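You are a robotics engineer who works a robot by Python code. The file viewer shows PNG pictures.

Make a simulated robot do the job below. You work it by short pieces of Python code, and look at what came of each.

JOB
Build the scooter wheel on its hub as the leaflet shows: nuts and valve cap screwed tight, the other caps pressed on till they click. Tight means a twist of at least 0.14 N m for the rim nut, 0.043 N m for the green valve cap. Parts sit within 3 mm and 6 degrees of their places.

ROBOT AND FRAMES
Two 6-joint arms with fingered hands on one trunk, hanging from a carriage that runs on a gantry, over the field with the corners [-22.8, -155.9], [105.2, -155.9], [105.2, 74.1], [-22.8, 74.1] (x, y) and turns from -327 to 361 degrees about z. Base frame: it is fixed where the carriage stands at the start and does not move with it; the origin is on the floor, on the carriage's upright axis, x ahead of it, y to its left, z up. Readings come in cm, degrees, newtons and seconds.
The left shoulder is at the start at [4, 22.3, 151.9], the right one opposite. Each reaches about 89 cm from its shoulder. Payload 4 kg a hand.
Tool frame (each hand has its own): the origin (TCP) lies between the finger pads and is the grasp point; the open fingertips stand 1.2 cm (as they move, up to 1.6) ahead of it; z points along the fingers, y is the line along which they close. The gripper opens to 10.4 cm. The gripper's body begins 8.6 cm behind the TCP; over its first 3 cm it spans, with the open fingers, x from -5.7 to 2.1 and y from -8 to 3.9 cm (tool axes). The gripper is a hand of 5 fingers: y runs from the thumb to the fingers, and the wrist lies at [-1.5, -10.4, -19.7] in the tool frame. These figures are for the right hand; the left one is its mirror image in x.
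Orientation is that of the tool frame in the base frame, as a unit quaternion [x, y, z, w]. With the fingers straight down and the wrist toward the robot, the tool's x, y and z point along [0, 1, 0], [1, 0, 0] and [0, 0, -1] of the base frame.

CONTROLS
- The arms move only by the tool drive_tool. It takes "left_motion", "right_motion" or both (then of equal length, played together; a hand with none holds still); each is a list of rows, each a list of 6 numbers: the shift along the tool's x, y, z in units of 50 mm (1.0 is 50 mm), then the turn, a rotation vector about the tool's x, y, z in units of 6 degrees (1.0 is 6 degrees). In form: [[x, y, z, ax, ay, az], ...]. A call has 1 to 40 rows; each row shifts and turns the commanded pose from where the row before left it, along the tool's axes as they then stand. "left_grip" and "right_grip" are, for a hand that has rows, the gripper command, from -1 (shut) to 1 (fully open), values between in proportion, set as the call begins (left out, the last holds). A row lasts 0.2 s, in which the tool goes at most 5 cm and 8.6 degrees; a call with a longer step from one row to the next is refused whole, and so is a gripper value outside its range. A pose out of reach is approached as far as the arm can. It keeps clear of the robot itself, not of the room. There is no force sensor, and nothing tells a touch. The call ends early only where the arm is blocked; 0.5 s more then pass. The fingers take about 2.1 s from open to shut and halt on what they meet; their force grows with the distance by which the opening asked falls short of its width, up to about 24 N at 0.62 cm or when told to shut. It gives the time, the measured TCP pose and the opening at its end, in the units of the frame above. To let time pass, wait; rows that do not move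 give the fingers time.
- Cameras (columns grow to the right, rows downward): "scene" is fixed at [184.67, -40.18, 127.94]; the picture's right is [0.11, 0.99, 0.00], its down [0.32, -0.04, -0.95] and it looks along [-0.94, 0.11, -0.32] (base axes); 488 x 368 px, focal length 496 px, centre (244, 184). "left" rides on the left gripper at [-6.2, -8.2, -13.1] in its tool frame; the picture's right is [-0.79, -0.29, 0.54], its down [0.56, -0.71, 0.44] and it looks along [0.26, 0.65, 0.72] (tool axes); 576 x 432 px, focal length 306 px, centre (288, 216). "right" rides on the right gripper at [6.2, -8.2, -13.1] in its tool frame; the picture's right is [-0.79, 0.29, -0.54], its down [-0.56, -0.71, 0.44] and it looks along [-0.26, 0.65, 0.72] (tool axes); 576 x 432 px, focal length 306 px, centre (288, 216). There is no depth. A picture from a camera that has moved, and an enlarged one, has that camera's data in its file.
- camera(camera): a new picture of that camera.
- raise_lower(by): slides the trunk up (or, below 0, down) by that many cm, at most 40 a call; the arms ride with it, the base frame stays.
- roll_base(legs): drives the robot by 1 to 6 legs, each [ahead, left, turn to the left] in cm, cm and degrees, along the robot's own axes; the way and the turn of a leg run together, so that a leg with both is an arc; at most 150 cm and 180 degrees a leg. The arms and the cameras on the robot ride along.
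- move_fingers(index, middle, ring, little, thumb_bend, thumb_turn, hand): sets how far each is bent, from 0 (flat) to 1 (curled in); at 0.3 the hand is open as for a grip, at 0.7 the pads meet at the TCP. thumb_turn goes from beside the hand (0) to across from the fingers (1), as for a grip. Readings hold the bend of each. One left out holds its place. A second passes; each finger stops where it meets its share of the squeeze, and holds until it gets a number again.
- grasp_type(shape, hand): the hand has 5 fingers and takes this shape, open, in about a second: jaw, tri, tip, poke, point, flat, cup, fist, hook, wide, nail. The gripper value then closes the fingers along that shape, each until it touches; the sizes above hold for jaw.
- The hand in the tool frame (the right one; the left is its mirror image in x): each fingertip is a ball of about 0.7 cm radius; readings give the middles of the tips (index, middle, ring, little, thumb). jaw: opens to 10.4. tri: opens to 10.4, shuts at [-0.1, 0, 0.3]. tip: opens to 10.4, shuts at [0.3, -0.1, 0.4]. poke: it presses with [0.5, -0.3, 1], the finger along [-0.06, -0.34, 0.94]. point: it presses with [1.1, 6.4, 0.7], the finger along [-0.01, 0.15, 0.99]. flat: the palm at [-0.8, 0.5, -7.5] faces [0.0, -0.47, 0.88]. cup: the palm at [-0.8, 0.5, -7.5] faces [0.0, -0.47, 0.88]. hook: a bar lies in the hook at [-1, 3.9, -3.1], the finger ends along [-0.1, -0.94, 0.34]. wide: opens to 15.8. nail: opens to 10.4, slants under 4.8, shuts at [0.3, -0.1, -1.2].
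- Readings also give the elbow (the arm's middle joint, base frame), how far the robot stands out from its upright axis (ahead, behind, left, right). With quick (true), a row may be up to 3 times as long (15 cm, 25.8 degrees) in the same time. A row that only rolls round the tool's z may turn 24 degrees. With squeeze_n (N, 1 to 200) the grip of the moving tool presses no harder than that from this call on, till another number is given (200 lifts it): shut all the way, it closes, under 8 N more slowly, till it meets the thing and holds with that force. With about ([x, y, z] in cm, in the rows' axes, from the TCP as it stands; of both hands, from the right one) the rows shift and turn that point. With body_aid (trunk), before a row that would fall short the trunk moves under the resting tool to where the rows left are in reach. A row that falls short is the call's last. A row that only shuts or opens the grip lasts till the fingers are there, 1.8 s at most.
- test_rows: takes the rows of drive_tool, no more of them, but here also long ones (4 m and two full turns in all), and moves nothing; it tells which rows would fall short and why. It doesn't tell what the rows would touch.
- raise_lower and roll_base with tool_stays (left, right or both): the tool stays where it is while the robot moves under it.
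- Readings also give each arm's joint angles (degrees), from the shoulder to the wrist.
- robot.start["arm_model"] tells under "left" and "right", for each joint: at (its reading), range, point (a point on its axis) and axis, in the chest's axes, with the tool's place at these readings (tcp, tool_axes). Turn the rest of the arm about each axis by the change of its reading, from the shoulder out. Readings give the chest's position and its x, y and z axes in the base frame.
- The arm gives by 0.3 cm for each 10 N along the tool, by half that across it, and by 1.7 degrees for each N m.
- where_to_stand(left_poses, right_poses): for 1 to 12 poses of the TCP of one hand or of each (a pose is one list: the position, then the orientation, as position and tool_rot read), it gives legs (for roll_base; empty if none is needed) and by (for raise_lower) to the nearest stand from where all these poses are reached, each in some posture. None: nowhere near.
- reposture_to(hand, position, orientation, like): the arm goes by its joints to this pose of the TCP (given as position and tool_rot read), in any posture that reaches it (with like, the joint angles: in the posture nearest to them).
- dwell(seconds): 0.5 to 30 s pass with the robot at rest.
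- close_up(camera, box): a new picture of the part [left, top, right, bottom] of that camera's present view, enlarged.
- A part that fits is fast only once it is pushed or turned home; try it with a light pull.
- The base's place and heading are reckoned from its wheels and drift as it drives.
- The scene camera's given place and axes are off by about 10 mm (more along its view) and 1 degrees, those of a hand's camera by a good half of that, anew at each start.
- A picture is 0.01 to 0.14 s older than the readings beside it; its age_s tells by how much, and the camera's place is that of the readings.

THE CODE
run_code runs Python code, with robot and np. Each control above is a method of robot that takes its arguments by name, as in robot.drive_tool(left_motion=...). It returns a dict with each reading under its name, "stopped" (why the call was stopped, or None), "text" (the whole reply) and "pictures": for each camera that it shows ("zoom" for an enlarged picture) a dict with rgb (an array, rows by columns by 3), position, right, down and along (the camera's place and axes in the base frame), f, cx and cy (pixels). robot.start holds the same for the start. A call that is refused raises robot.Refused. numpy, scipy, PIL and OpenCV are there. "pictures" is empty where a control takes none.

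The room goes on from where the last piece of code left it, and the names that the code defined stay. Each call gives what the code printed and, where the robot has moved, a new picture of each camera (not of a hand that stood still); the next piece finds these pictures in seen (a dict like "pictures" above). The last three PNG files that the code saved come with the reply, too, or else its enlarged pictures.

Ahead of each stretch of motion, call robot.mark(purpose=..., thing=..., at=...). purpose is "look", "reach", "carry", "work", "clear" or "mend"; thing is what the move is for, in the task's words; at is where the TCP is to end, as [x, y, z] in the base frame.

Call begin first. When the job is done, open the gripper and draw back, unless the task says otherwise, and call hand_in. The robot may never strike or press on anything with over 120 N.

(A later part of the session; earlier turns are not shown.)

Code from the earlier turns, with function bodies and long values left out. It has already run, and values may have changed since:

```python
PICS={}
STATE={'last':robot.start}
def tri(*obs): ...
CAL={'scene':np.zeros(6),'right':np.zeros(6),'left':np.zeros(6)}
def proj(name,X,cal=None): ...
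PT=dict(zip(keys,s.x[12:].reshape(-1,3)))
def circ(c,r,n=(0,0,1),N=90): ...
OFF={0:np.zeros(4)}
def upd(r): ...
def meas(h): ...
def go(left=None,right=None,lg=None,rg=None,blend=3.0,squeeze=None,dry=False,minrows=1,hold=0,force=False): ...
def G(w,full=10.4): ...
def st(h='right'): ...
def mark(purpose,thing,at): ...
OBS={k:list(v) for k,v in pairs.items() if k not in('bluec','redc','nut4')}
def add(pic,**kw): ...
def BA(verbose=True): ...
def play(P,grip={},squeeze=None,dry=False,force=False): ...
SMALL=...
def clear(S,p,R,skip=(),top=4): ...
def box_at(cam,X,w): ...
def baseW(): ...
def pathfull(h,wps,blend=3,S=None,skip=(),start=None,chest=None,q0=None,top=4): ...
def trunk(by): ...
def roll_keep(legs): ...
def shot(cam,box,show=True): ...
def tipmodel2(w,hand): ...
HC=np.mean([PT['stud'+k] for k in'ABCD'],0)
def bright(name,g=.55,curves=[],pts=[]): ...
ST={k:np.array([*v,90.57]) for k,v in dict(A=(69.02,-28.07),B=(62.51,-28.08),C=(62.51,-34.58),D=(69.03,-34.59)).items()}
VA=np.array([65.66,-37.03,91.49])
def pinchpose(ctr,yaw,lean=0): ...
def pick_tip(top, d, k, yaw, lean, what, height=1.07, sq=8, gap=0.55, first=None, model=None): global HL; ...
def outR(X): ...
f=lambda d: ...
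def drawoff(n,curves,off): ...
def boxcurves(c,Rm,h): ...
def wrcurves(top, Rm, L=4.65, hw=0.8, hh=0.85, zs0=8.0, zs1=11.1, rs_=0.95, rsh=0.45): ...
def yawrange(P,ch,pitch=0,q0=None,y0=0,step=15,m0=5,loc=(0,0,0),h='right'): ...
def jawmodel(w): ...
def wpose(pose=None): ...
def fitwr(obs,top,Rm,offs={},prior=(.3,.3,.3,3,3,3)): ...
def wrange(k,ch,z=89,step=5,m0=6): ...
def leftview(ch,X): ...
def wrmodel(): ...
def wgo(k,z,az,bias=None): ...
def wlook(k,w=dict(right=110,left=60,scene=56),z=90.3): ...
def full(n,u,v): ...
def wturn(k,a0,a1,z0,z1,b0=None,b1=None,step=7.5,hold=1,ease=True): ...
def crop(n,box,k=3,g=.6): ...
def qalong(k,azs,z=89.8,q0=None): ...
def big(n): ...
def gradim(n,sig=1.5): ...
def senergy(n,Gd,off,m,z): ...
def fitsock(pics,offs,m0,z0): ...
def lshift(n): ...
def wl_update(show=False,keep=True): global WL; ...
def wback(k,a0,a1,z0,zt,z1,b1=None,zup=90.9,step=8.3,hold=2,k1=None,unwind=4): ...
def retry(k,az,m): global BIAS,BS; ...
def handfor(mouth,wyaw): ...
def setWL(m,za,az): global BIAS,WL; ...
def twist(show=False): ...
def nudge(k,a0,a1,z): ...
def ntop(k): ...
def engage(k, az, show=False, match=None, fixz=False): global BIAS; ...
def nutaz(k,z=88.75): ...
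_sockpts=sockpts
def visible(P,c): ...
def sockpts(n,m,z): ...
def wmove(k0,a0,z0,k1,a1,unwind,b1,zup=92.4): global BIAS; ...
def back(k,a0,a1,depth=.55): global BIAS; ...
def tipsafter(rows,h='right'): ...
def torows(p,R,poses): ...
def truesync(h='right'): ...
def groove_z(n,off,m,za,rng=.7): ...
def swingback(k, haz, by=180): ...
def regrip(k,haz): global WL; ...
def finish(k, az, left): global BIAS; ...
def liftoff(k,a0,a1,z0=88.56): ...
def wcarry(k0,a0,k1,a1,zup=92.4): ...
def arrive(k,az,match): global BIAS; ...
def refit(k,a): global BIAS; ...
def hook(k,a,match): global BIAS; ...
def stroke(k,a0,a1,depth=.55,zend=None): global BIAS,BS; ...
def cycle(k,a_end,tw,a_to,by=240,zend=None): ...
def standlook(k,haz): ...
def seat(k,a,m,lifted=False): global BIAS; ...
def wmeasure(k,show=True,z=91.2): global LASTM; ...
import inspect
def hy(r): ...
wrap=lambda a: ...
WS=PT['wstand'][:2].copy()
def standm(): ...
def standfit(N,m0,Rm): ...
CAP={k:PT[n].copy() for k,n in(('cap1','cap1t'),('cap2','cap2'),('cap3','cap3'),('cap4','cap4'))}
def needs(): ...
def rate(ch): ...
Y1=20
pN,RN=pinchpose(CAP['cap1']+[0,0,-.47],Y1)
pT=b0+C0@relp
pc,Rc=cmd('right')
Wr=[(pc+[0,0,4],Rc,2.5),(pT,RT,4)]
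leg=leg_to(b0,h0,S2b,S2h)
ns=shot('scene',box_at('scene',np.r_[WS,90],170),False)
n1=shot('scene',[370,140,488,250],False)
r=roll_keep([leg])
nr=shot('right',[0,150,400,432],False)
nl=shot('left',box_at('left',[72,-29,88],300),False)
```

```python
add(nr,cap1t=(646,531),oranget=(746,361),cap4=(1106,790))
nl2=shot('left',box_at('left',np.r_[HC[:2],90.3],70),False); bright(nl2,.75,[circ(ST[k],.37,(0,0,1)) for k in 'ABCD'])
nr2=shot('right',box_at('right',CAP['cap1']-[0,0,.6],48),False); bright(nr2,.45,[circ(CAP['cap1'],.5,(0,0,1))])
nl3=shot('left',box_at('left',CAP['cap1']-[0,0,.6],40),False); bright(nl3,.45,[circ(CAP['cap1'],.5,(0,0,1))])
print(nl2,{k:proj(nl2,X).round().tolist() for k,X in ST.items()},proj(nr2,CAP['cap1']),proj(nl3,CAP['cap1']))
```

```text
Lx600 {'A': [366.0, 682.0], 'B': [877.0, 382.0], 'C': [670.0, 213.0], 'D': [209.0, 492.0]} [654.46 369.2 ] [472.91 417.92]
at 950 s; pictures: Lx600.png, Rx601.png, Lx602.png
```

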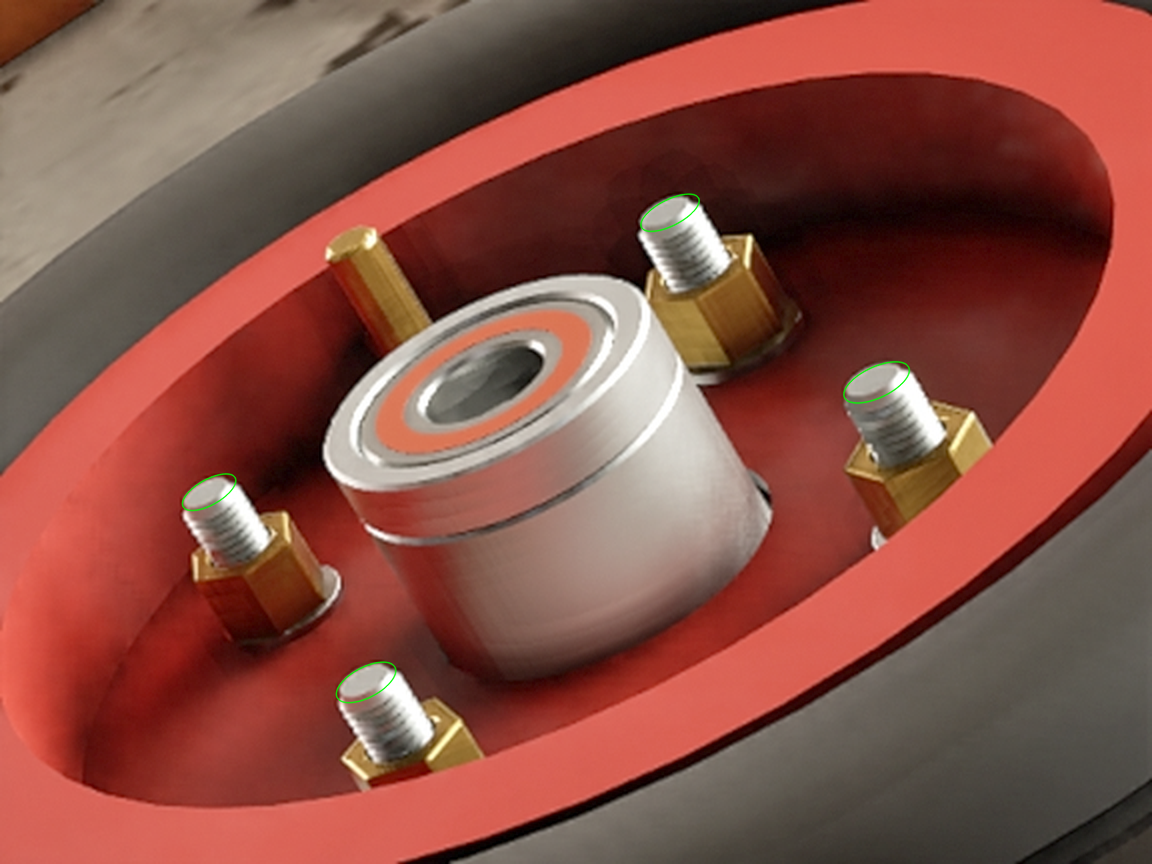

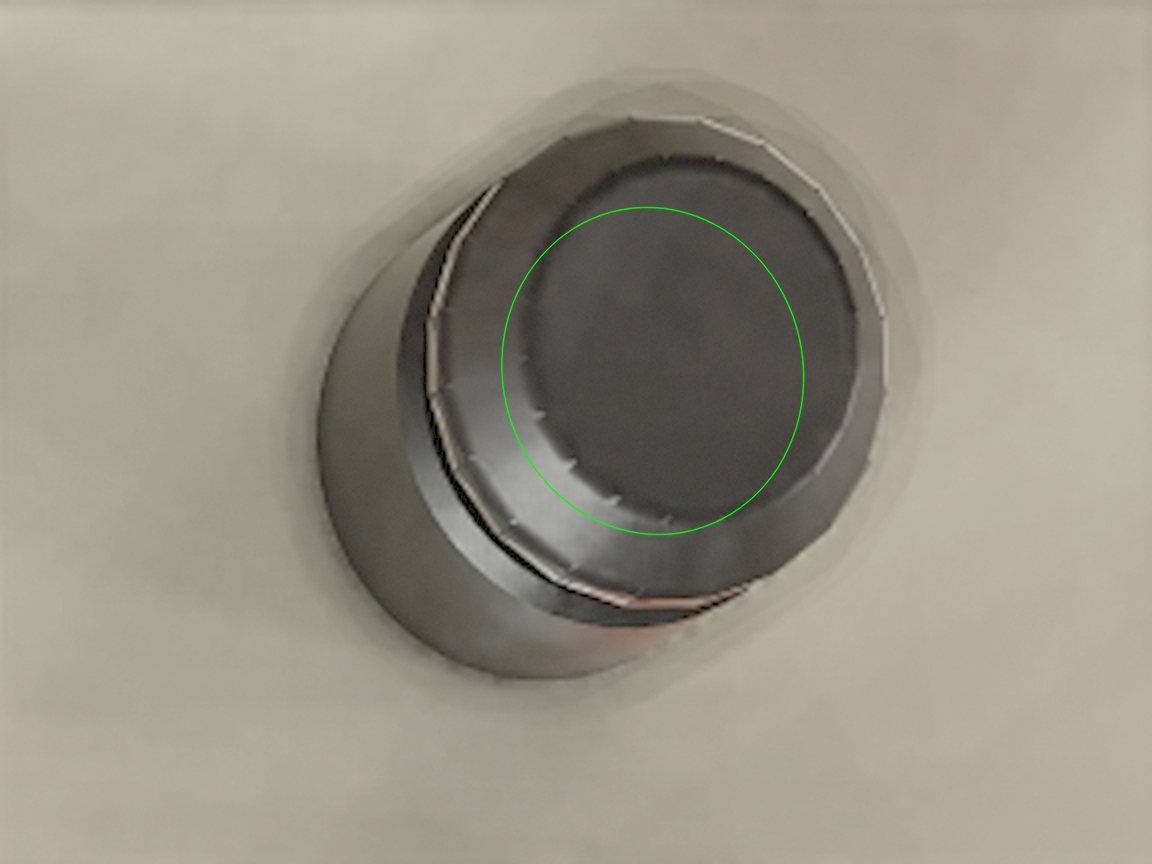

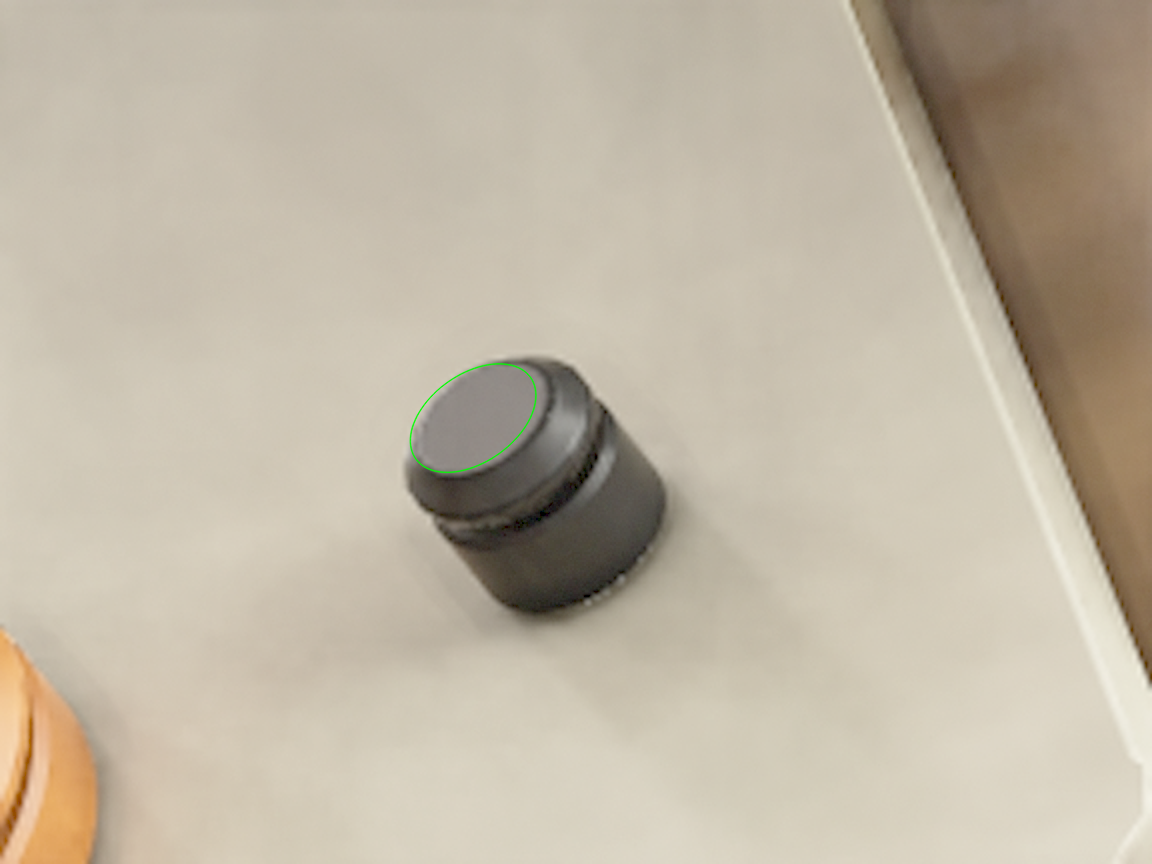

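```python
add(nl2,studA=(366,682),studB=(876,381),studC=(669,212),studD=(209,491),valve=(352,245)) if 'valve' in OBS else add(nl2,studA=(366,682),studB=(876,381),studC=(669,212),studD=(209,491))
add(nr2,cap1t=(692,338)); add(nl3,cap1t=(479,420)); BA(False); print(OFF[20],PT['cap1t'],[PT['stud'+k] for k in 'ABCD'],list(OBS.keys()))
def capcurves(top,z=(0,0,1),H=1.27):
    z=np.array(z,float); return [circ(top,.55,z),circ(top-z*.22,.745,z),circ(top-z*.52,.745,z),circ(top-z*H,.745,z)]
T1=tri((nr2,692,338),(nl3,479,420))[0]; print(T1)
for n in(nr2,nl3): bright(n,.45,capcurves(T1))
```

```text
98 cap1t [-2.54  3.51]
  big Rx598 oranget [-14.32 -15.51]
  big Rx60 nut1 [-6.52 -4.57]
  big Rx60 washer4 [8.3  1.24]
  big Rx601 cap1t [-10.6  12.1]
  big Rx84 studC [-1.96 -2.54]
  big Rx97 green [  1.04 -10.52]
  big Rx97 cap1t [-1.9   4.24]
  big Sx17 c2 [13.58  3.67]
  big Sx38 studA [ 8.56 30.43]
  big Sx38 studB [ 8.43 27.32]
  big Sx38 studC [ 4.87 -8.27]
  big Sx38 studD [ 3.92 -5.43]
  big Sx38 e1 [1.74 4.39]
  big Sx38 e2 [-1.16 -3.66]
  big Sx38 e3 [3.13 7.92]
  big a1 nut3 [ -2.91 -11.18]
  big a1 cap4 [-5.92  5.48]
  big a1 spacer [-0.24 -6.2 ]
  big a1 washer2 [3.06 2.62]
  big a1 rib1 [ 0.69 -4.04]
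  big a1 rib3 [3.87 2.26]
  big a1 rib4 [5.2  7.84]
  big a1 rib2b [ 3.48 -2.68]
  big a1 rib3b [4.18 2.91]
  big a1 rib4b [6.51 7.72]
  big a3 wstand [-10.09  -3.37]
  big b1 nut3 [5.77 3.25]
  big b1 spacer [ 6.59 -5.55]
  big b1 bolt1 [-17.33  11.96]
  big b1 washer2 [-4.88 -2.39]
  big b1 washer3 [6.42 0.31]
  big b1 rib3b [-9.38 -1.16]
  big b1 rib4b [-6.44 -1.42]
  big b2 nut2 [-0.01  7.57]
  big b2 cap2 [-3.85  1.23]
  big b2 cap3 [ -6.59 -17.42]
  big b2 bolt1 [-6.34 -4.03]
  big d1 studA [ -0.54 -10.53]
  big d1 studD [ 9.02 17.1 ]
  big d2 hubtop [ 5.38 -1.1 ]
  big d2 studA [ 9.15 35.63]
  big d2 studB [ 9.85 30.57]
  big d2 studC [ 5.12 -9.16]
  big d2 studD [ 5.6  -5.73]
  big d2 bolt1 [-6.34 -4.16]
  big d2 washer1 [-5.32  0.81]
  big d3 studA [-0.18 -4.32]
  big d3 studB [ -9.08 -14.95]
  big d3 studD [4.97 7.71]
  big d3 cap1 [1.35 3.61]
  big d3 bolt2 [-1.44  5.46]
  big d4 nut2 [ 3.73 -2.95]
  big d4 nut3 [ 2.73 -4.77]
  big d4 cap2 [ 7.29 -1.24]
  big d4 cap3 [-3.29 -0.52]
  big d4 cap4 [3.97 5.38]
  big d4 washer3 [ 1.62 -4.28]
  big d4 washer4 [-1.64 -4.26]
  big d4 rib1 [-6.08  0.14]
  big d4 rib2 [-4.92  0.15]
  big d4 rib3 [-2.65  1.47]
  big d4 rib4 [-1.79  2.8 ]
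  big d4 rib2b [-4.81  2.9 ]
  big d4 rib3b [-3.49  3.07]
  big d4 rib4b [-2.59  4.03]
  big f2 nut2 [-0.14  9.03]
  big f2 nut3 [7.21 9.14]
  big f2 cap1 [-3.16 11.43]
  big f4 nut2 [-0.53 -8.31]
  big f4 cap1 [ 3.01 -2.09]
  big h1 studA [-3.01  7.62]
  big h1 studB [ 3.19 20.85]
  big h1 cap1 [ -5.81 -11.35]
  big h3 studC [-11.84 -11.63]
  big h3 studD [ -6.13 -12.48]
  big h3 nut3 [  9.61 -13.94]
  big h3 bolt3 [-1.32  5.  ]
  big h4 gA [ 8.43 -2.05]
  big h4 gB [6.04 6.56]
  big h4 gC [ 0.22 -2.63]
  big h4 gD [  0.22 -11.25]
  big k1 studA [7.16 6.28]
  big k1 studB [ -7.72 -20.64]
  big k1 studC [ 3.17 15.19]
  big k1 studD [ 9.92 11.75]
  big k1 nut1 [-4.39 -8.33]
  big k1 cap3 [-10.14  -7.33]
  big k2 bolt3 [-0.4   3.48]
  big m1 gB [ 3.43 -3.59]
  big m1 gC [ 0.36 -3.16]
  big m1 gD [-1.11  4.93]
  big m2 nut3 [-0.79  3.33]
  big m2 washer3 [-5.57  1.71]
  big m2 washer4 [ 0.   -3.19]
  big m2 cap1t [-3.48 -3.61]
  big m2 oranget [10.99  0.35]
  big n1 studC [-13.25 -11.39]
  big n1 studD [-6.52 -7.29]
  big n1 nut1 [12.82  5.72]
  big n1 nut3 [ 4.92 -1.58]
  big n1 washer3 [5.39 1.69]
  big n1 washer4 [10.41  1.59]
  big n1 bolt3 [ -7.19 -10.01]
  big n1 w1t [9.31 1.87]
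  big n1 cap1t [ 6.53 -4.78]
  big n1 oranget [8.09 2.07]
  big n2 valve [26.99 53.77]
  big n2 rA [-17.53  -4.36]
  big n2 rB [-18.28 -10.78]
  big n2 rC [ 6.76 -5.45]
  big n2 rD [-23.43  -5.08]
  big n2 bA [-0.09  6.92]
  big n2 bB [6.72 7.05]
  big n2 bC [ 7.51 -9.57]
  big n2 bD [ 0.2  -4.93]
  big n3 valve [-28.31  42.41]
  big n3 rA [  8.67 -15.26]
  big n3 rB [ 11.93 -16.87]
  big n3 rD [ 8.47 -9.87]
  big n4 cap1t [ 1.39 60.41]
  big n4 oranget [ 1.39 14.7 ]
  big p2 gB [3.82 3.49]
  big p2 gC [ 2.49 -3.19]
  big p2 gD [  3.16 -10.65]
  big p3 gB [-4.78 -9.24]
  big p3 gC [-4.29 -5.24]
  big p3 gD [-1.33 -5.14]
  big p3 rD [18.57 17.92]
  big p4 studA [ 4.92 -5.8 ]
  big p4 bolt2 [4.57 2.25]
  big p4 bolt3 [-2.52  2.41]
  big r1 hubtop [5.59 5.93]
  big r1 studA [12.5  12.36]
  big r1 studB [14.73  6.47]
  big r1 studC [-5.19  1.09]
  big r1 studD [-2.09  4.18]
  big r1 nut1 [  2.16 -13.57]
  big r1 nut2 [8.71 5.21]
  big r1 cap1 [16.21  6.16]
  big r1 cap2 [7.42 3.18]
  big r1 cap3 [ 2.26 -6.97]
  big r1 cap4 [0.49 2.93]
  big r1 bolt1 [-5.31 -6.22]
  big r1 washer1 [-6.19 -5.69]
  big r1 bolt3 [13.34 -9.56]
  big r2 nut3 [3.68 6.  ]
  big r2 spacer [-0.41  3.13]
  big r2 washer3 [ 2.72 10.59]
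  big r3 valve [-39.82 -83.15]
  big r3 green [ 5.19 13.98]
  big r3 rA [-5.98  3.44]
  big r3 rB [-3.05 -1.78]
  big r3 rD [-23.49   1.06]
  big r3 bA [ 9.37 11.98]
  big r3 bB [24.05  8.41]
  big r3 bC [ 2.7  -7.12]
  big r3 bD [-6.98 -1.16]
  big r4 wstand [-2.1  10.66]
  big r5 cap4 [-1.26  5.13]
  big r5 spacer [-0.97  4.4 ]
  big r5 washer4 [-1.67  7.21]
  big r5 rib1 [ 0.13 -5.03]
  big r5 rib3 [-1.7   3.04]
  big r5 rib4 [-0.49  7.37]
  big r5 rib2b [-1.54 -6.9 ]
  big r5 rib3b [-2.86 -1.59]
  big r5 rib4b [-2.17  2.9 ]
  big s1 hubtop [ 3.4  -0.88]
  big s1 studA [ 6.13 22.67]
  big s1 studB [ 6.23 19.71]
  big s1 studC [ 3.35 -5.52]
  big s1 studD [ 3.24 -3.41]
  big s1 nut1 [ -9.42 -27.31]
  big s1 nut2 [-0.42  6.13]
  big s1 nut3 [4.68 6.86]
  big s1 cap1 [-1.46  7.98]
  big s1 cap2 [-2.54  1.22]
  big s1 cap3 [ -3.52 -10.31]
  big s1 cap4 [ 1.59 -3.87]
  big s1 spacer [8.94 2.56]
  big s1 orange [ 4.17 -1.57]
  big s1 bolt1 [-3.27 -4.11]
  big s1 washer1 [-2.91  0.21]
  big s1 washer2 [-0.63 -6.31]
  big s2 valve [ -55.47 -190.02]
  big s2 rB [ -5.16 -13.61]
  big s2 rC [ -3.53 -13.96]
  big s2 bC [10.95 -7.03]
  big s2 bD [  5.17 -11.39]
  big s3 green [-10.28  15.94]
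  big s3 wstand [-5.14 -5.23]
  big s5 washer2 [ -3.1  -17.16]
  big s5 rib1 [ -4.09 -10.1 ]
  big s5 rib2 [-2.19 -3.07]
  big s5 rib4 [3.41 6.89]
  big s5 rib2b [-3.15 -7.75]
  big s5 rib3b [-1.04 -4.67]
  big s6 gA [ -2.21 -12.83]
  big s6 gB [-7.68  2.08]
  big s6 gC [-6.64  6.2 ]
  big s6 gD [ -4.47 -11.68]
  big u1 valve [ 12.96 -73.89]
  big u1 rA [-10.02   6.76]
  big u1 rB [-10.6    2.97]
  big u1 bA [-1.11 12.43]
  big u1 bB [6.69 7.01]
  big u1 bC [-6.19  4.98]
  big u1 bD [-10.53  11.65]
  big u2 valve [ 51.8 -71.4]
  big u2 washer3 [-8.91 22.65]
  big u2 rA [-4.3  12.34]
  big u2 rD [-3.11 13.8 ]
  big u2 bA [ 1.63 21.58]
  big u2 bB [ 2.68 14.68]
  big u2 bC [-7.02 13.46]
  big u2 bD [-6.04 21.17]
  big u4 g20 [ 4.23 15.55]
  big u4 g21 [3.65 8.86]
  big u4 g22 [-1.7  -8.66]
  big u4 g23 [-2.53  7.25]
  big u5 g20 [-11.95  -2.43]
  big u5 g21 [-8.9  -1.32]
  big u5 g22 [ 7.4  -0.55]
  big u5 g23 [-2.06 -8.98]
  big u6 g20 [-4.92  5.01]
  big u6 g21 [-8.65 -0.84]
  big u6 g22 [ 3.36 -9.29]
  big u6 g23 [ 2.21 -5.32]
  big v1 studA [-6.58  2.77]
  big v1 studB [ 5.27 -0.86]
  big v1 studC [7.91 5.99]
  big v1 studD [-6.75  4.14]
  big v2 studA [-18.66  -0.69]
  big v2 studB [ 5.26 -8.18]
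  big v2 studC [ 8.56 -1.83]
  big v2 studD [0.15 4.88]
  big v3 studC [  4.56 -10.14]
  big v3 studD [ 4.72 -6.95]
  big v6 nut2 [21.06  1.7 ]
  big v6 cap1t [-21.35  -6.88]
  big v7 cap2 [ 9.39 -1.02]
  big v7 rib4 [-4.35  3.49]
  big v7 rib4b [-4.6   4.89]
  big x1 w1t [5.27 1.6 ]
  tip b2 [0.86, 2.43, 0.32] [-0.28  0.26]
  tip b1 [0.86, 2.43, 0.32] [ 0.4  -0.49]
  tip b2 [-0.05, -2.72, 0.27] [-0.33  0.75]
  tip p2 [ 1.   10.68 -1.92] [-0.1   0.96]
  tip p1 [ 1.   10.68 -1.92] [0.57 0.64]
  tip p2 [ 3.5   9.7  -2.38] [-0.39  1.  ]
  tip p1 [ 3.5   9.7  -2.38] [0.75 0.32]
  tip p3 [-1.   10.68 -1.92] [-1.14 -0.06]
  tip p3 [-3.5   9.7  -2.38] [-1.02 -0.01]
[ 13.74  11.32  -1.34 -14.95] [ 87.85 -14.6   84.51] [array([ 70.69, -23.07,  89.3 ]), array([ 63.81, -23.29,  88.88]), array([ 63.4 , -30.25,  89.36]), array([ 70.31, -30.  ,  89.76])] ['hubtop', 'studA', 'studB', 'studC', 'studD', 'nut1', 'nut2', 'nut3', 'cap1', 'cap2', 'cap3', 'cap4', 'spacer', 'orange', 'bolt1', 'washer1', 'washer2', 'valve', 'green', 'washer3', 'washer4', 'rib1', 'rib2', 'rib3', 'rib4', 'rib2b', 'rib3b', 'rib4b', 'wstand', 'bolt2', 'bolt3', 'gA', 'gB', 'gC', 'gD', 'w1t', 'cap1t', 'oranget', 'rA', 'rB', 'rC', 'rD', 'bA', 'bB', 'bC', 'bD', 'g20', 'g21', 'g22', 'g23', 'c0', 'c1', 'c2', 'c3', 'e1', 'e2', 'e3']
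[ 88.2  -14.76  84.18]
at 950 s; pictures: Rx601.png, Lx602.png
```

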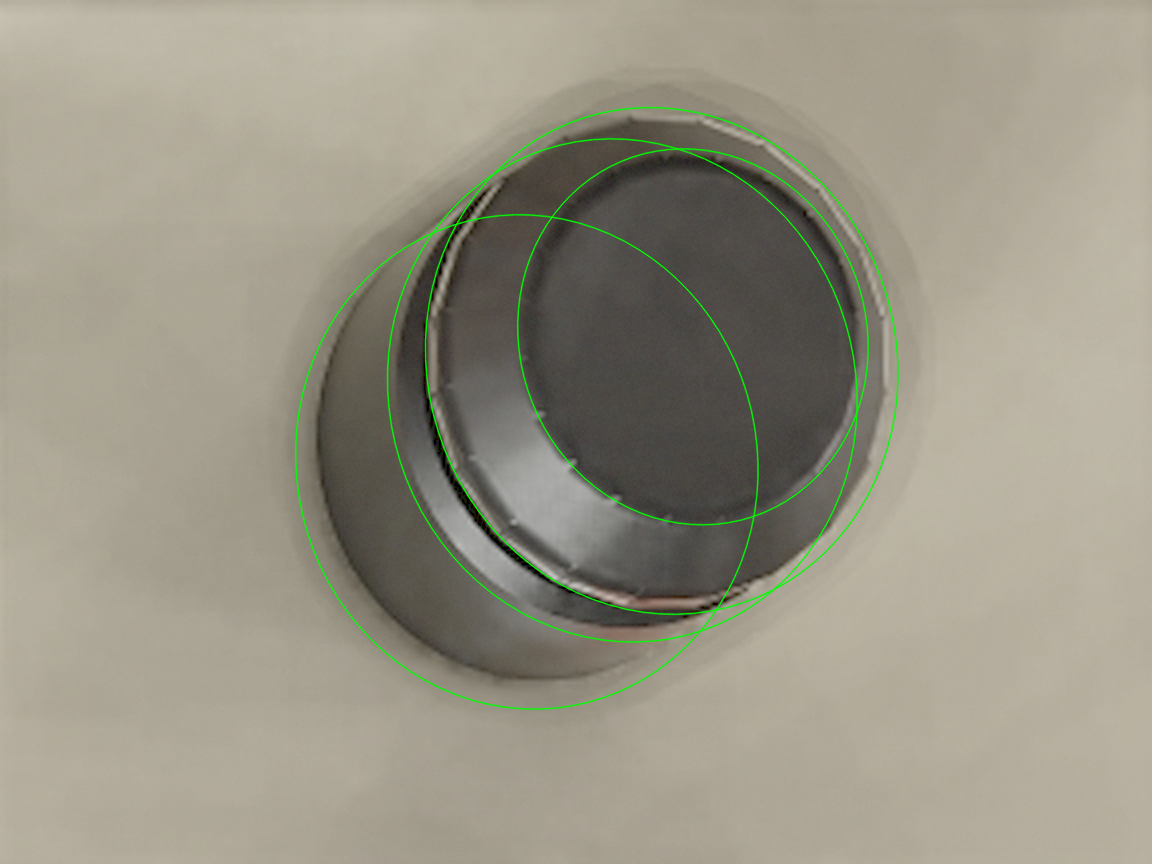

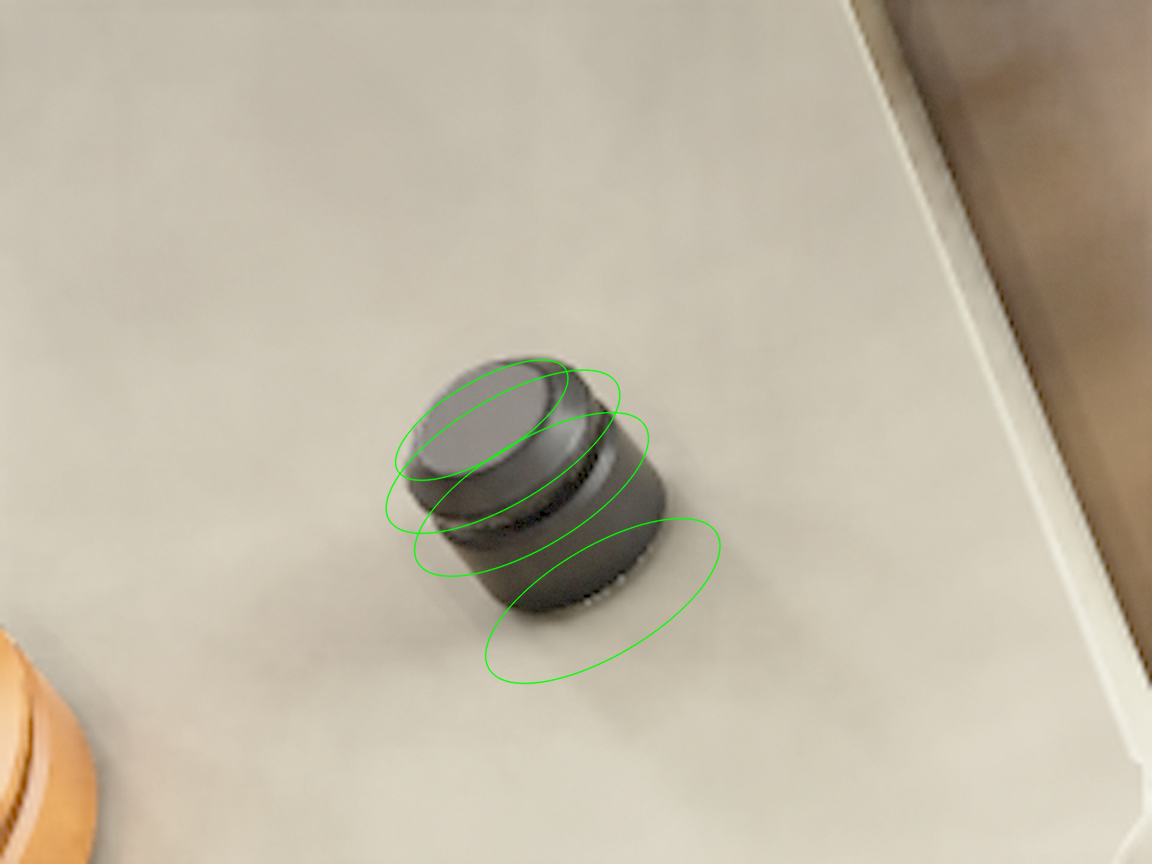

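```python
OBS['valve']=[o for o in OBS['valve'] if o[0]!=nl2]
import io,contextlib
for i in range(3):
    with contextlib.redirect_stdout(io.StringIO()) as f: BA(False)
    print(len(f.getvalue().splitlines()),OFF[20].round(2),PT['wstand'],PT['studA'])
print(f.getvalue()); print(OFF[20],PT['cap1t'],[PT['stud'+k] for k in 'ABCD'],CAL)
T1=tri((nr2,692,338),(nl3,479,420))[0]; print(T1)
for n in(nr2,nl3): bright(n,.45,capcurves(T1))
```

```text
2 [-0.07  0.01 -0.    0.12] [115.28  -9.82  84.92] [ 69.   -28.05  90.58]
2 [-0.07  0.01 -0.    0.12] [115.28  -9.82  84.92] [ 69.   -28.05  90.58]
2 [-0.07  0.01 -0.    0.12] [115.28  -9.82  84.92] [ 69.   -28.05  90.58]
  big d4 rib2b [0.9  2.51]
  tip b2 [-0.05, -2.72, 0.27] [ 0.11 -0.11]

[-0.07  0.01 -0.    0.12] [ 85.48 -20.83  84.25] [array([ 69.  , -28.05,  90.58]), array([ 62.49, -28.07,  90.56]), array([ 62.49, -34.57,  90.57]), array([ 68.99, -34.57,  90.57])] {'scene': array([ 0.04,  0.37, -0.67, -0.2 , -0.48,  0.91]), 'right': array([-0.71,  0.2 ,  0.29, -0.02, -0.04,  0.04]), 'left': array([ 0.1 ,  0.53, -0.25,  0.31,  0.47,  0.22])}
[ 85.49 -20.83  84.25]
at 950 s; pictures: Rx601.png, Lx602.png
```

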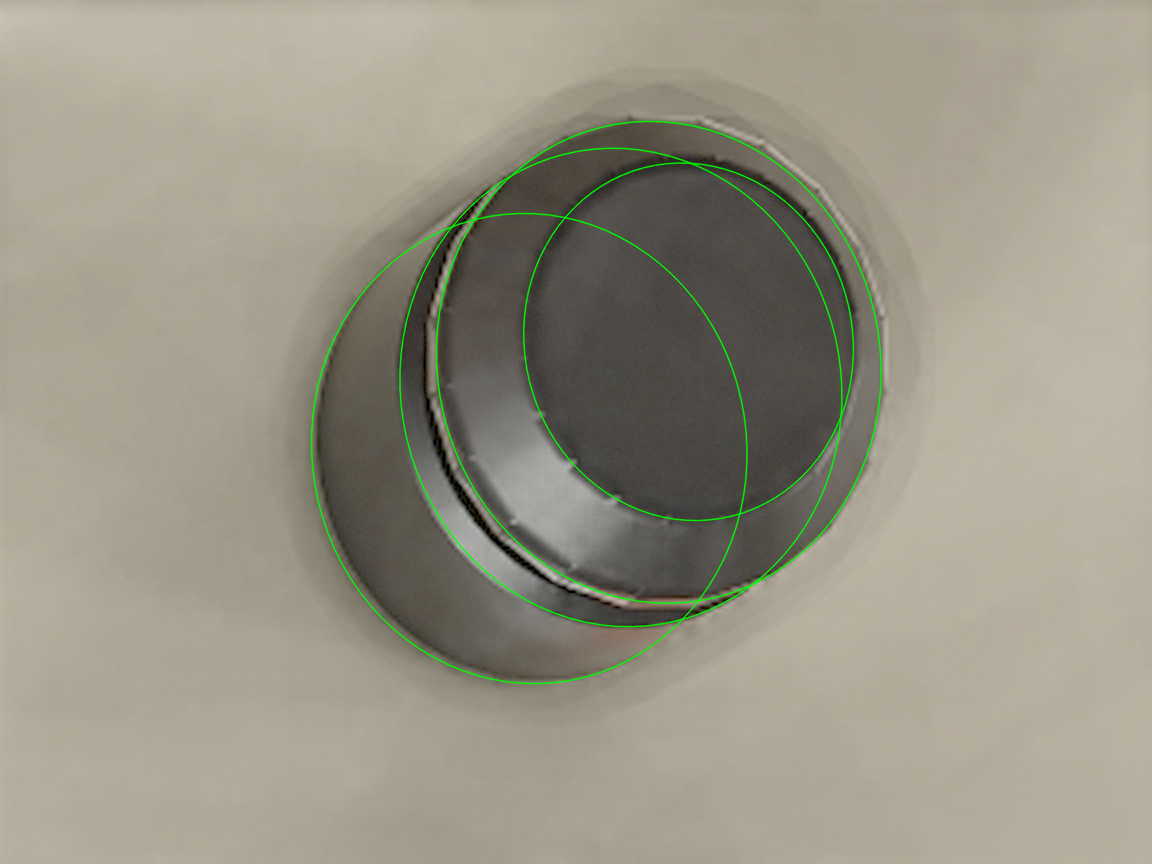

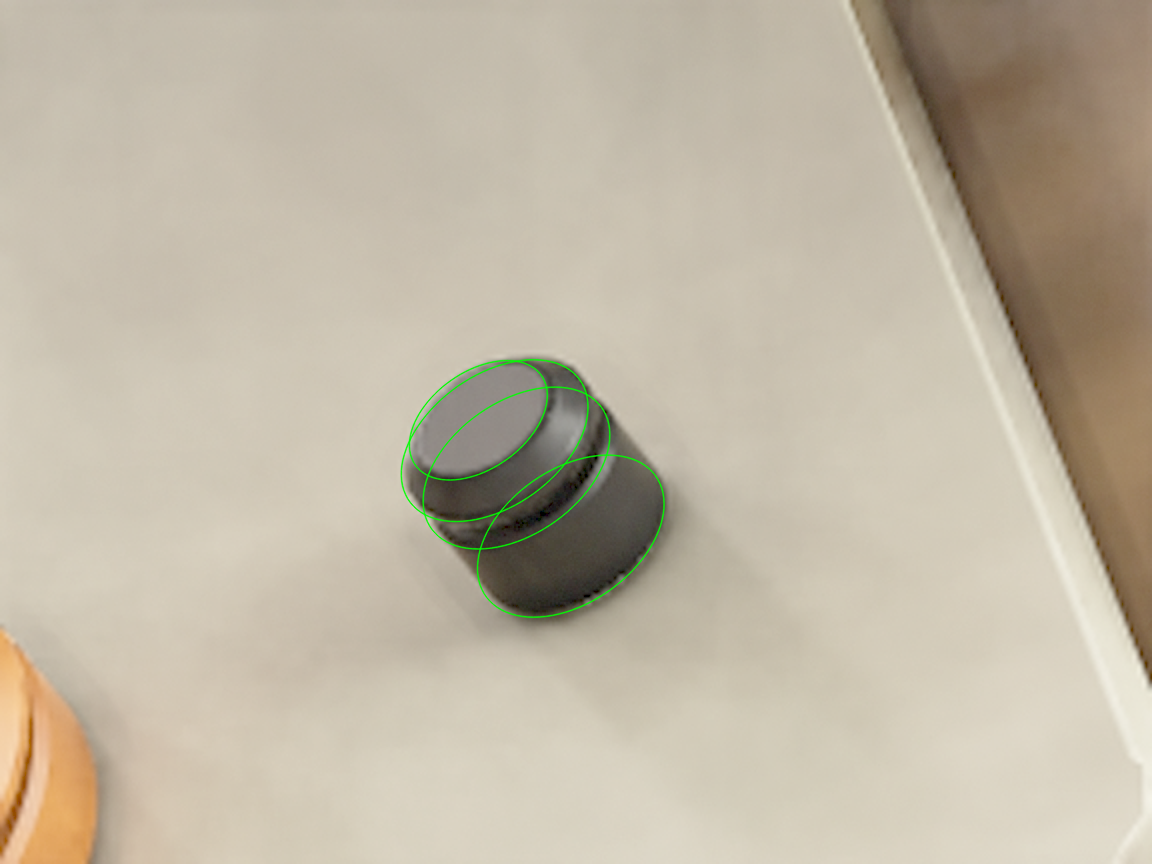

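```python
for k in 'ABCD': ST[k]=np.r_[PT['stud'+k][:2],90.57]
HC=np.mean([ST[k] for k in 'ABCD'],0); VA=VA+[-.01,.02,0]
CAP={k:PT[n].copy() for k,n in(('cap1','cap1t'),('cap2','cap2'),('cap3','cap3'),('cap4','cap4'))}
def capcurves(top,z=(0,0,1),H=1.25):
    z=np.array(z,float); return [circ(top,.55,z),circ(top-z*.22,.75,z),circ(top-z*.52,.75,z),circ(top-z*H,.745,z)]
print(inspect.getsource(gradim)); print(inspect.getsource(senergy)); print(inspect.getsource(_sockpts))
pN,RN=pinchpose(CAP['cap1']+[0,0,-.45],Y1)
Wr=[(pN+[0,0,3],RN,2.0),(pN,RN,1.0)]
pathfull('right',Wr,[1,1],tipmodel2(2.7,'right'),top=6)
for k,y in (('A',-45),('B',45),('C',-60),('D',64)):
    p_,R_=pinchpose(np.r_[ST[k][:2],91.02-.45],y); print(k,clear(tipmodel2(1.3,'right'),p_,R_,skip=('studs',),top=4),clear(tipmodel2(2.3,'right'),p_,R_,skip=('studs',),top=4))
```

```text
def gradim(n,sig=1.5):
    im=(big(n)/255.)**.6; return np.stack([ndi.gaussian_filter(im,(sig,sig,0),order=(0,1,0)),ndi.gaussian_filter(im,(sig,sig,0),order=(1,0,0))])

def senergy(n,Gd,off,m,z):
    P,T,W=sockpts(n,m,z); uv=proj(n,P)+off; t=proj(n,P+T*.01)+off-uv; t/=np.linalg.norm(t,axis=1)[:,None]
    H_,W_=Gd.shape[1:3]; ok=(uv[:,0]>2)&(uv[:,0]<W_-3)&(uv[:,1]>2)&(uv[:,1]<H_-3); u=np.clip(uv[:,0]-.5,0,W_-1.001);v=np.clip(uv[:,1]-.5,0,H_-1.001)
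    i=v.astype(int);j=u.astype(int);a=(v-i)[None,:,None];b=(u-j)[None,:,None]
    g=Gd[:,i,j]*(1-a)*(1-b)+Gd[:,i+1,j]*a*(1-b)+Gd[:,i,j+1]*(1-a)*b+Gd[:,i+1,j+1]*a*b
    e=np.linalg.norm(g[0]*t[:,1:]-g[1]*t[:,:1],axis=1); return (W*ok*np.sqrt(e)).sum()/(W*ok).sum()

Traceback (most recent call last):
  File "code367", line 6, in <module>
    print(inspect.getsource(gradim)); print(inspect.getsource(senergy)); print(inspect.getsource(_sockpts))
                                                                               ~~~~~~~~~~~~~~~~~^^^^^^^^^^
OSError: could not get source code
at 950 s; pictures: none, as the robot has not moved
```

```python
pN,RN=pinchpose(CAP['cap1']+[0,0,-.45],Y1)
Wr=[(pN+[0,0,3],RN,2.0),(pN,RN,1.0)]
pathfull('right',Wr,[1,1],tipmodel2(2.7,'right'),top=6)
for k,y in (('A',-45),('B',45),('C',-60),('D',64),('D',45),('D',30),('C',-45),('C',-30),('C',-75)):
    p_,R_=pinchpose(np.r_[ST[k][:2],91.02-.45],y); print(k,y,clear(tipmodel2(1.3,'right'),p_,R_,skip=('studs',),top=4),clear(tipmodel2(2.3,'right'),p_,R_,skip=('studs',),top=4))
```

```text
right rows 7 ikerr 0 qmin [-15.   1.  79.   7. -47. -11.] qmax [ -9.   2. 102.  10. -29.  -7.] [(-0.06, 'thumb', 'tray'), (0.17, 'index', 'tray'), (0.46, 'index', 'orange'), (0.62, 'thumb', 'cap1'), (0.64, 'index', 'cap1'), (5.57, 'thumb', 'tyre')]
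A -45 [(0.38, 'thumb', 'nA'), (0.41, 'index', 'nA'), (1.02, 'thumb', 'red'), (1.17, 'index', 'red')] [(0.7, 'thumb', 'nA'), (0.73, 'thumb', 'red'), (0.8, 'index', 'nA'), (1.14, 'index', 'red')]
B 45 [(0.36, 'thumb', 'nB'), (0.43, 'index', 'nB'), (1.02, 'thumb', 'red'), (1.18, 'index', 'red')] [(0.67, 'thumb', 'nB'), (0.74, 'thumb', 'red'), (0.82, 'index', 'nB'), (1.15, 'index', 'red')]
C -60 [(0.38, 'thumb', 'nC'), (0.41, 'index', 'nC'), (0.65, 'index', 'valve'), (0.67, 'index', 'red')] [(0.53, 'index', 'red'), (0.65, 'index', 'valve'), (0.7, 'thumb', 'nC'), (0.8, 'index', 'nC')]
D 64 [(0.36, 'thumb', 'nD'), (0.43, 'index', 'nD'), (0.7, 'thumb', 'valve'), (0.81, 'thumb', 'red')] [(0.47, 'thumb', 'valve'), (0.63, 'thumb', 'red'), (0.67, 'thumb', 'nD'), (0.82, 'index', 'nD')]
D 45 [(0.36, 'thumb', 'nD'), (0.39, 'thumb', 'valve'), (0.43, 'index', 'nD'), (1.03, 'index', 'red')] [(0.1, 'thumb', 'valve'), (0.68, 'thumb', 'nD'), (0.82, 'index', 'nD'), (1.02, 'index', 'red')]
D 30 [(0.37, 'thumb', 'nD'), (0.42, 'index', 'nD'), (0.61, 'thumb', 'valve'), (0.67, 'index', 'red')] [(0.41, 'thumb', 'valve'), (0.53, 'index', 'red'), (0.68, 'thumb', 'nD'), (0.81, 'index', 'nD')]
C -45 [(0.02, 'index', 'valve'), (0.38, 'thumb', 'nC'), (0.41, 'index', 'nC'), (1.03, 'index', 'red')] [(0.02, 'index', 'valve'), (0.7, 'thumb', 'nC'), (0.8, 'index', 'nC'), (1.02, 'index', 'red')]
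C -30 [(-0.07, 'index', 'valve'), (0.38, 'thumb', 'nC'), (0.41, 'index', 'nC'), (0.92, 'thumb', 'red')] [(-0.07, 'index', 'valve'), (0.69, 'thumb', 'nC'), (0.76, 'thumb', 'red'), (0.8, 'index', 'nC')]
C -75 [(0.3, 'index', 'red'), (0.38, 'thumb', 'nC'), (0.41, 'index', 'nC'), (0.75, 'thumb', 'post')] [(0.17, 'index', 'red'), (0.7, 'thumb', 'nC'), (0.71, 'thumb', 'post'), (0.8, 'index', 'nC')]
at 950 s; pictures: none, as the robot has not moved
```

```python
Y1=35
pN,RN=pinchpose(CAP['cap1']+[0,0,-.35],Y1)
Wr=[(pN+[0,0,3.5],RN,.85),(pN,RN,1.0)]
pathfull('right',Wr,[1,1],tipmodel2(2.7,'right'),top=4)
mark('reach','black cap',pN); go(right=Wr,blend=[1,1],rg=G(2.7),hold=1); st('right')
def tipballs(pose=None):
    p,R_=pose or meas('right'); T=np.array(STATE['last']['right_fingertips']); return p+R_@T[0],p+R_@T[4]
def caplook(top,z=(0,0,1),cams=('right','left','scene'),extra=[],w=dict(right=120,left=48,scene=44),g=.55):
    N=[shot(c,box_at(c,top-np.array(z)*.7,w[c]),False) for c in cams]
    for n in N: bright(n,g,capcurves(top,z)+extra)
    print(N,[proj(n,top).round().tolist() for n in N]); return N
N=caplook(CAP['cap1']); I_,T_=tipballs(); print(I_,T_,(I_+T_)/2-CAP['cap1'])
```

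```text
right rows 14 ikerr 0 qmin [-15.   2.  80.   8. -47. -36.] qmax [ -8.   6. 102.  31. -37.  -7.] [(0.04, 'thumb', 'tray'), (0.27, 'index', 'tray'), (0.62, 'thumb', 'cap1'), (0.64, 'index', 'cap1')]
right t 953.6 pos [ 85.64 -21.09  84.32] err [-0.   -0.04  0.08] roterr [-0.24  0.02  0.15] w 2.91 bend [0.6, 0.93, 0.95, 0.96, 0.59, 1.0] 
  tips [[0.71, 1.99, 0.5], [-0.96, -0.43, -4.72], [-2.57, -0.71, -5.46], [-4.12, -0.86, -6.15], [-0.01, -2.2, 0.33]] q [-7.6, 5.8, 0.0, 80.6, 30.2, -37.1, -35.7]
['Rx603', 'Lx604', 'Sx605'] [[649.0, 374.0], [483.0, 402.0], [494.0, 326.0]]
[ 87.29 -19.72  83.96] [ 83.6  -21.84  83.85] [-0.04  0.05 -0.35]
at 954 s; pictures: scene, right, Rx603.png, Lx604.png, Sx605.png
```

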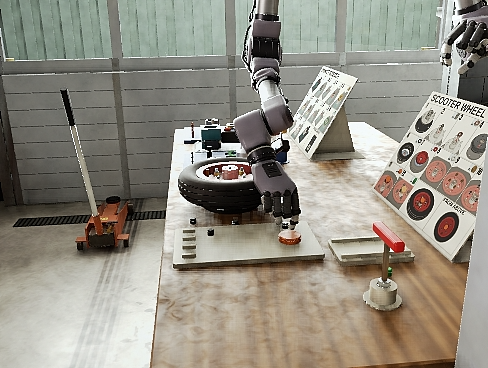

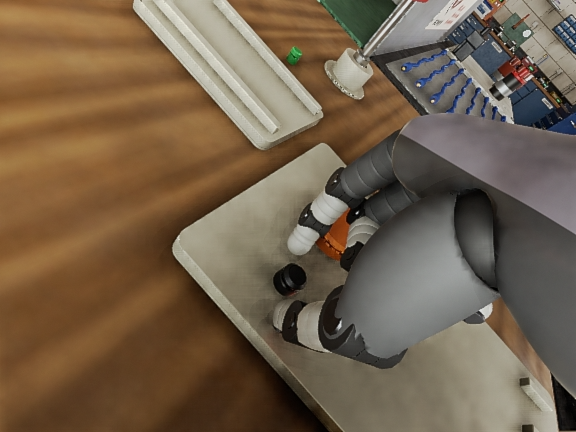

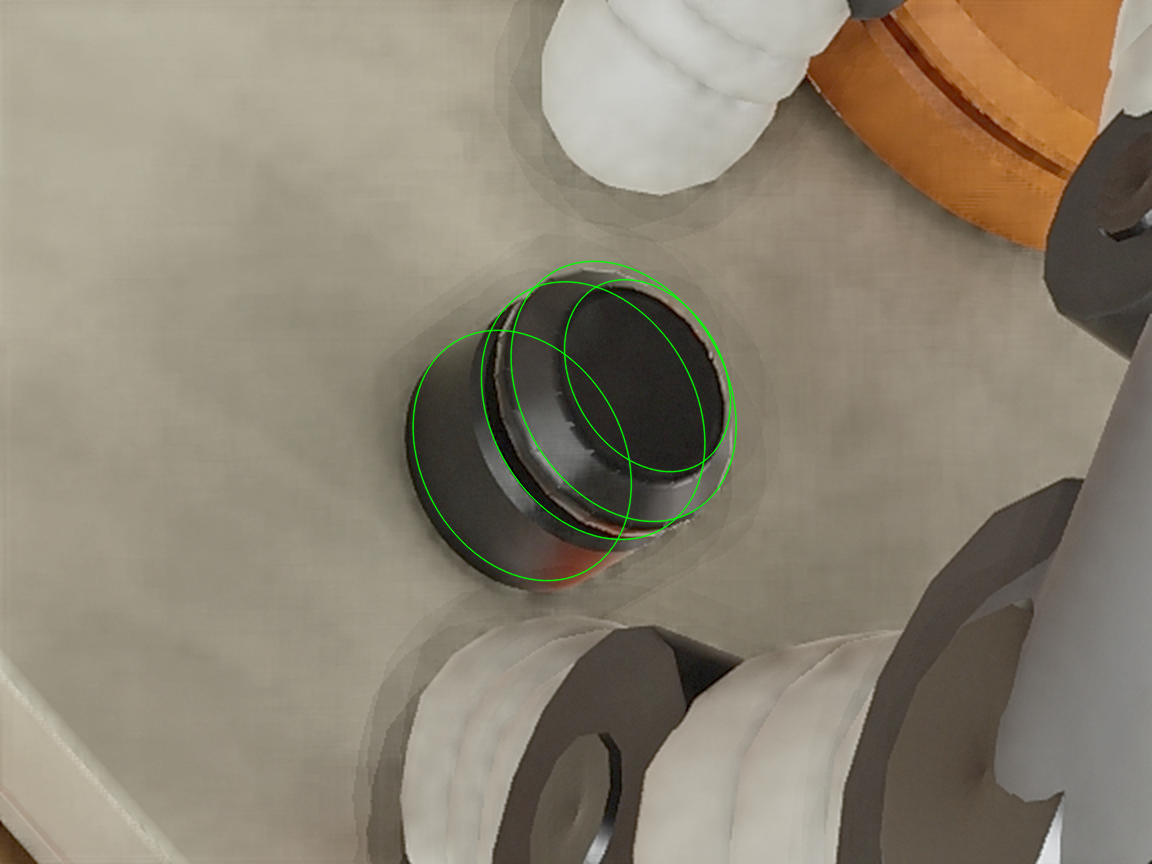

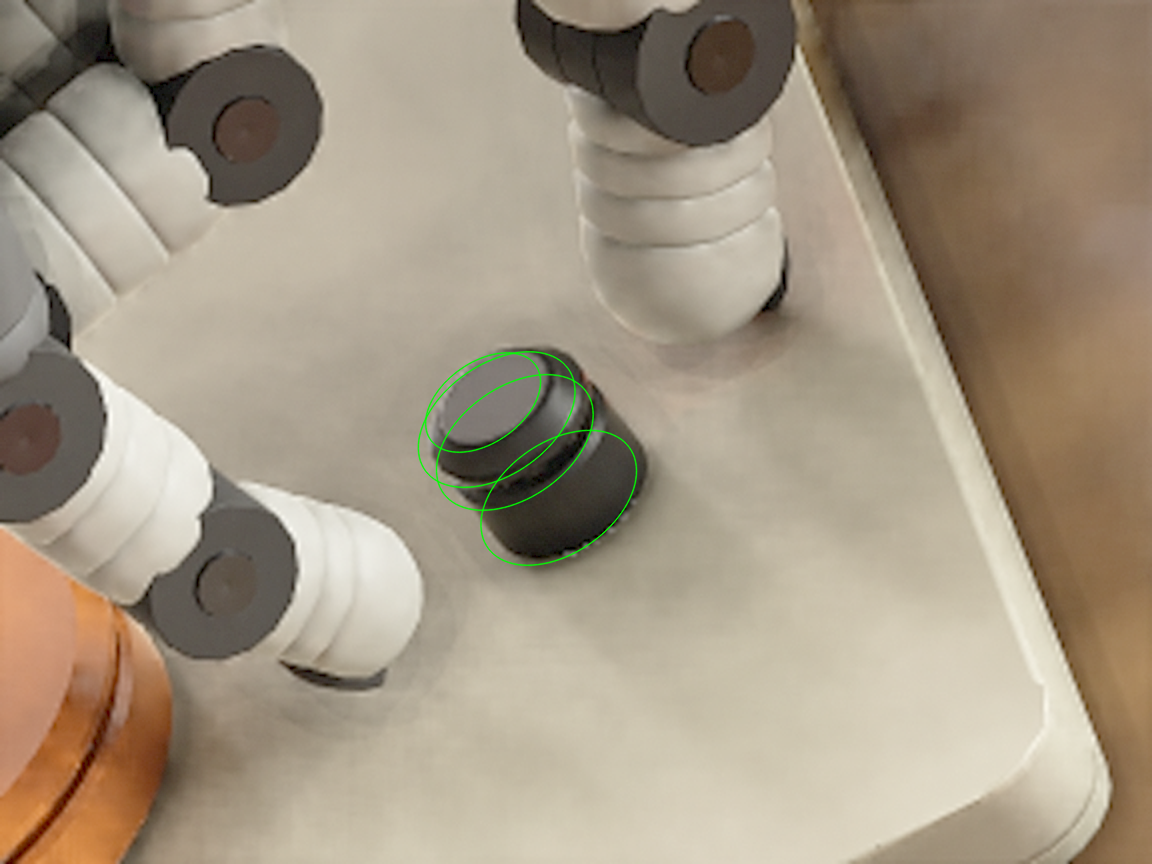

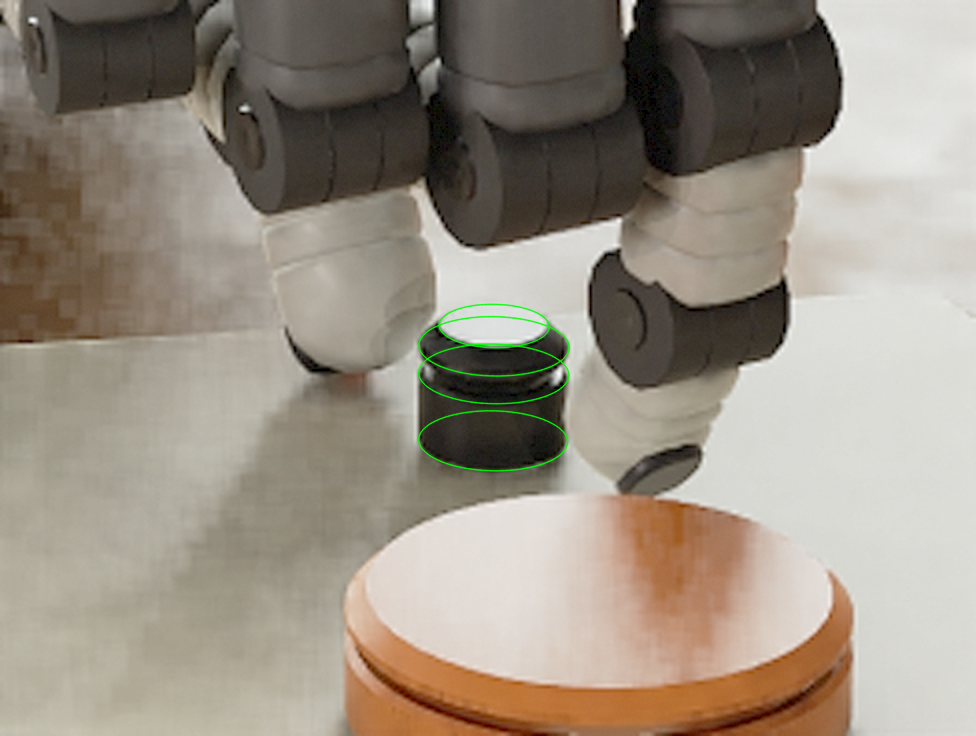

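```python
SMALL.pop('cap1')
top,Rm=pick_tip(CAP['cap1'],[.02,-.03,-.1],'A',-45,0,'black cap',height=1.25,sq=8,gap=.45)
print(top-ST['A'],Rm[:,2])
N=caplook(top,Rm[:,2],extra=[circ(ST['A'],.37,(0,0,1))])
```

```text
right t 956.2 pos [ 85.63 -21.12  84.28] err [-0.03 -0.04  0.14] roterr [-0.27  0.18  0.16] w 1.11 bend [0.7, 0.99, 1.0, 1.0, 0.64, 1.0] 
  tips [[0.56, 0.81, 0.36], [-1.0, -0.38, -5.56], [-2.56, -0.68, -6.27], [-4.18, -0.81, -6.82], [-0.15, -1.53, 0.29]] q [-7.5, 5.8, 0.0, 80.5, 30.2, -37.1, -35.7]
right rows 15 ikerr 0 qmin [-35.  -5.  81. -48. -53. -36.] qmax [ -8.   6. 106.  31. -37.  83.] [(0.17, 'part', 'studs'), (0.72, 'thumb', 'studs'), (0.77, 'index', 'studs'), (1.17, 'index', 'orange')]
right t 960.0 pos [ 68.65 -28.4   92.24] err [-0.13 -0.13  0.08] roterr [-0.09  0.02 -0.2 ] w 1.04 bend [0.69, 1.0, 1.0, 1.0, 0.65, 1.0] 
  tips [[0.62, 0.9, 0.39], [-0.99, -0.21, -5.95], [-2.64, -0.43, -6.64], [-4.28, -0.65, -7.09], [0.08, -1.56, 0.28]] q [-33.8, -4.2, 0.0, 101.1, -48.4, -52.2, 82.9]
[0.  0.  1.7] [0. 0. 1.]
['Rx606', 'Lx607', 'Sx608'] [[675.0, 384.0], [480.0, 413.0], [492.0, 319.0]]
at 960 s; pictures: scene, right, Rx606.png, Lx607.png, Sx608.png
```

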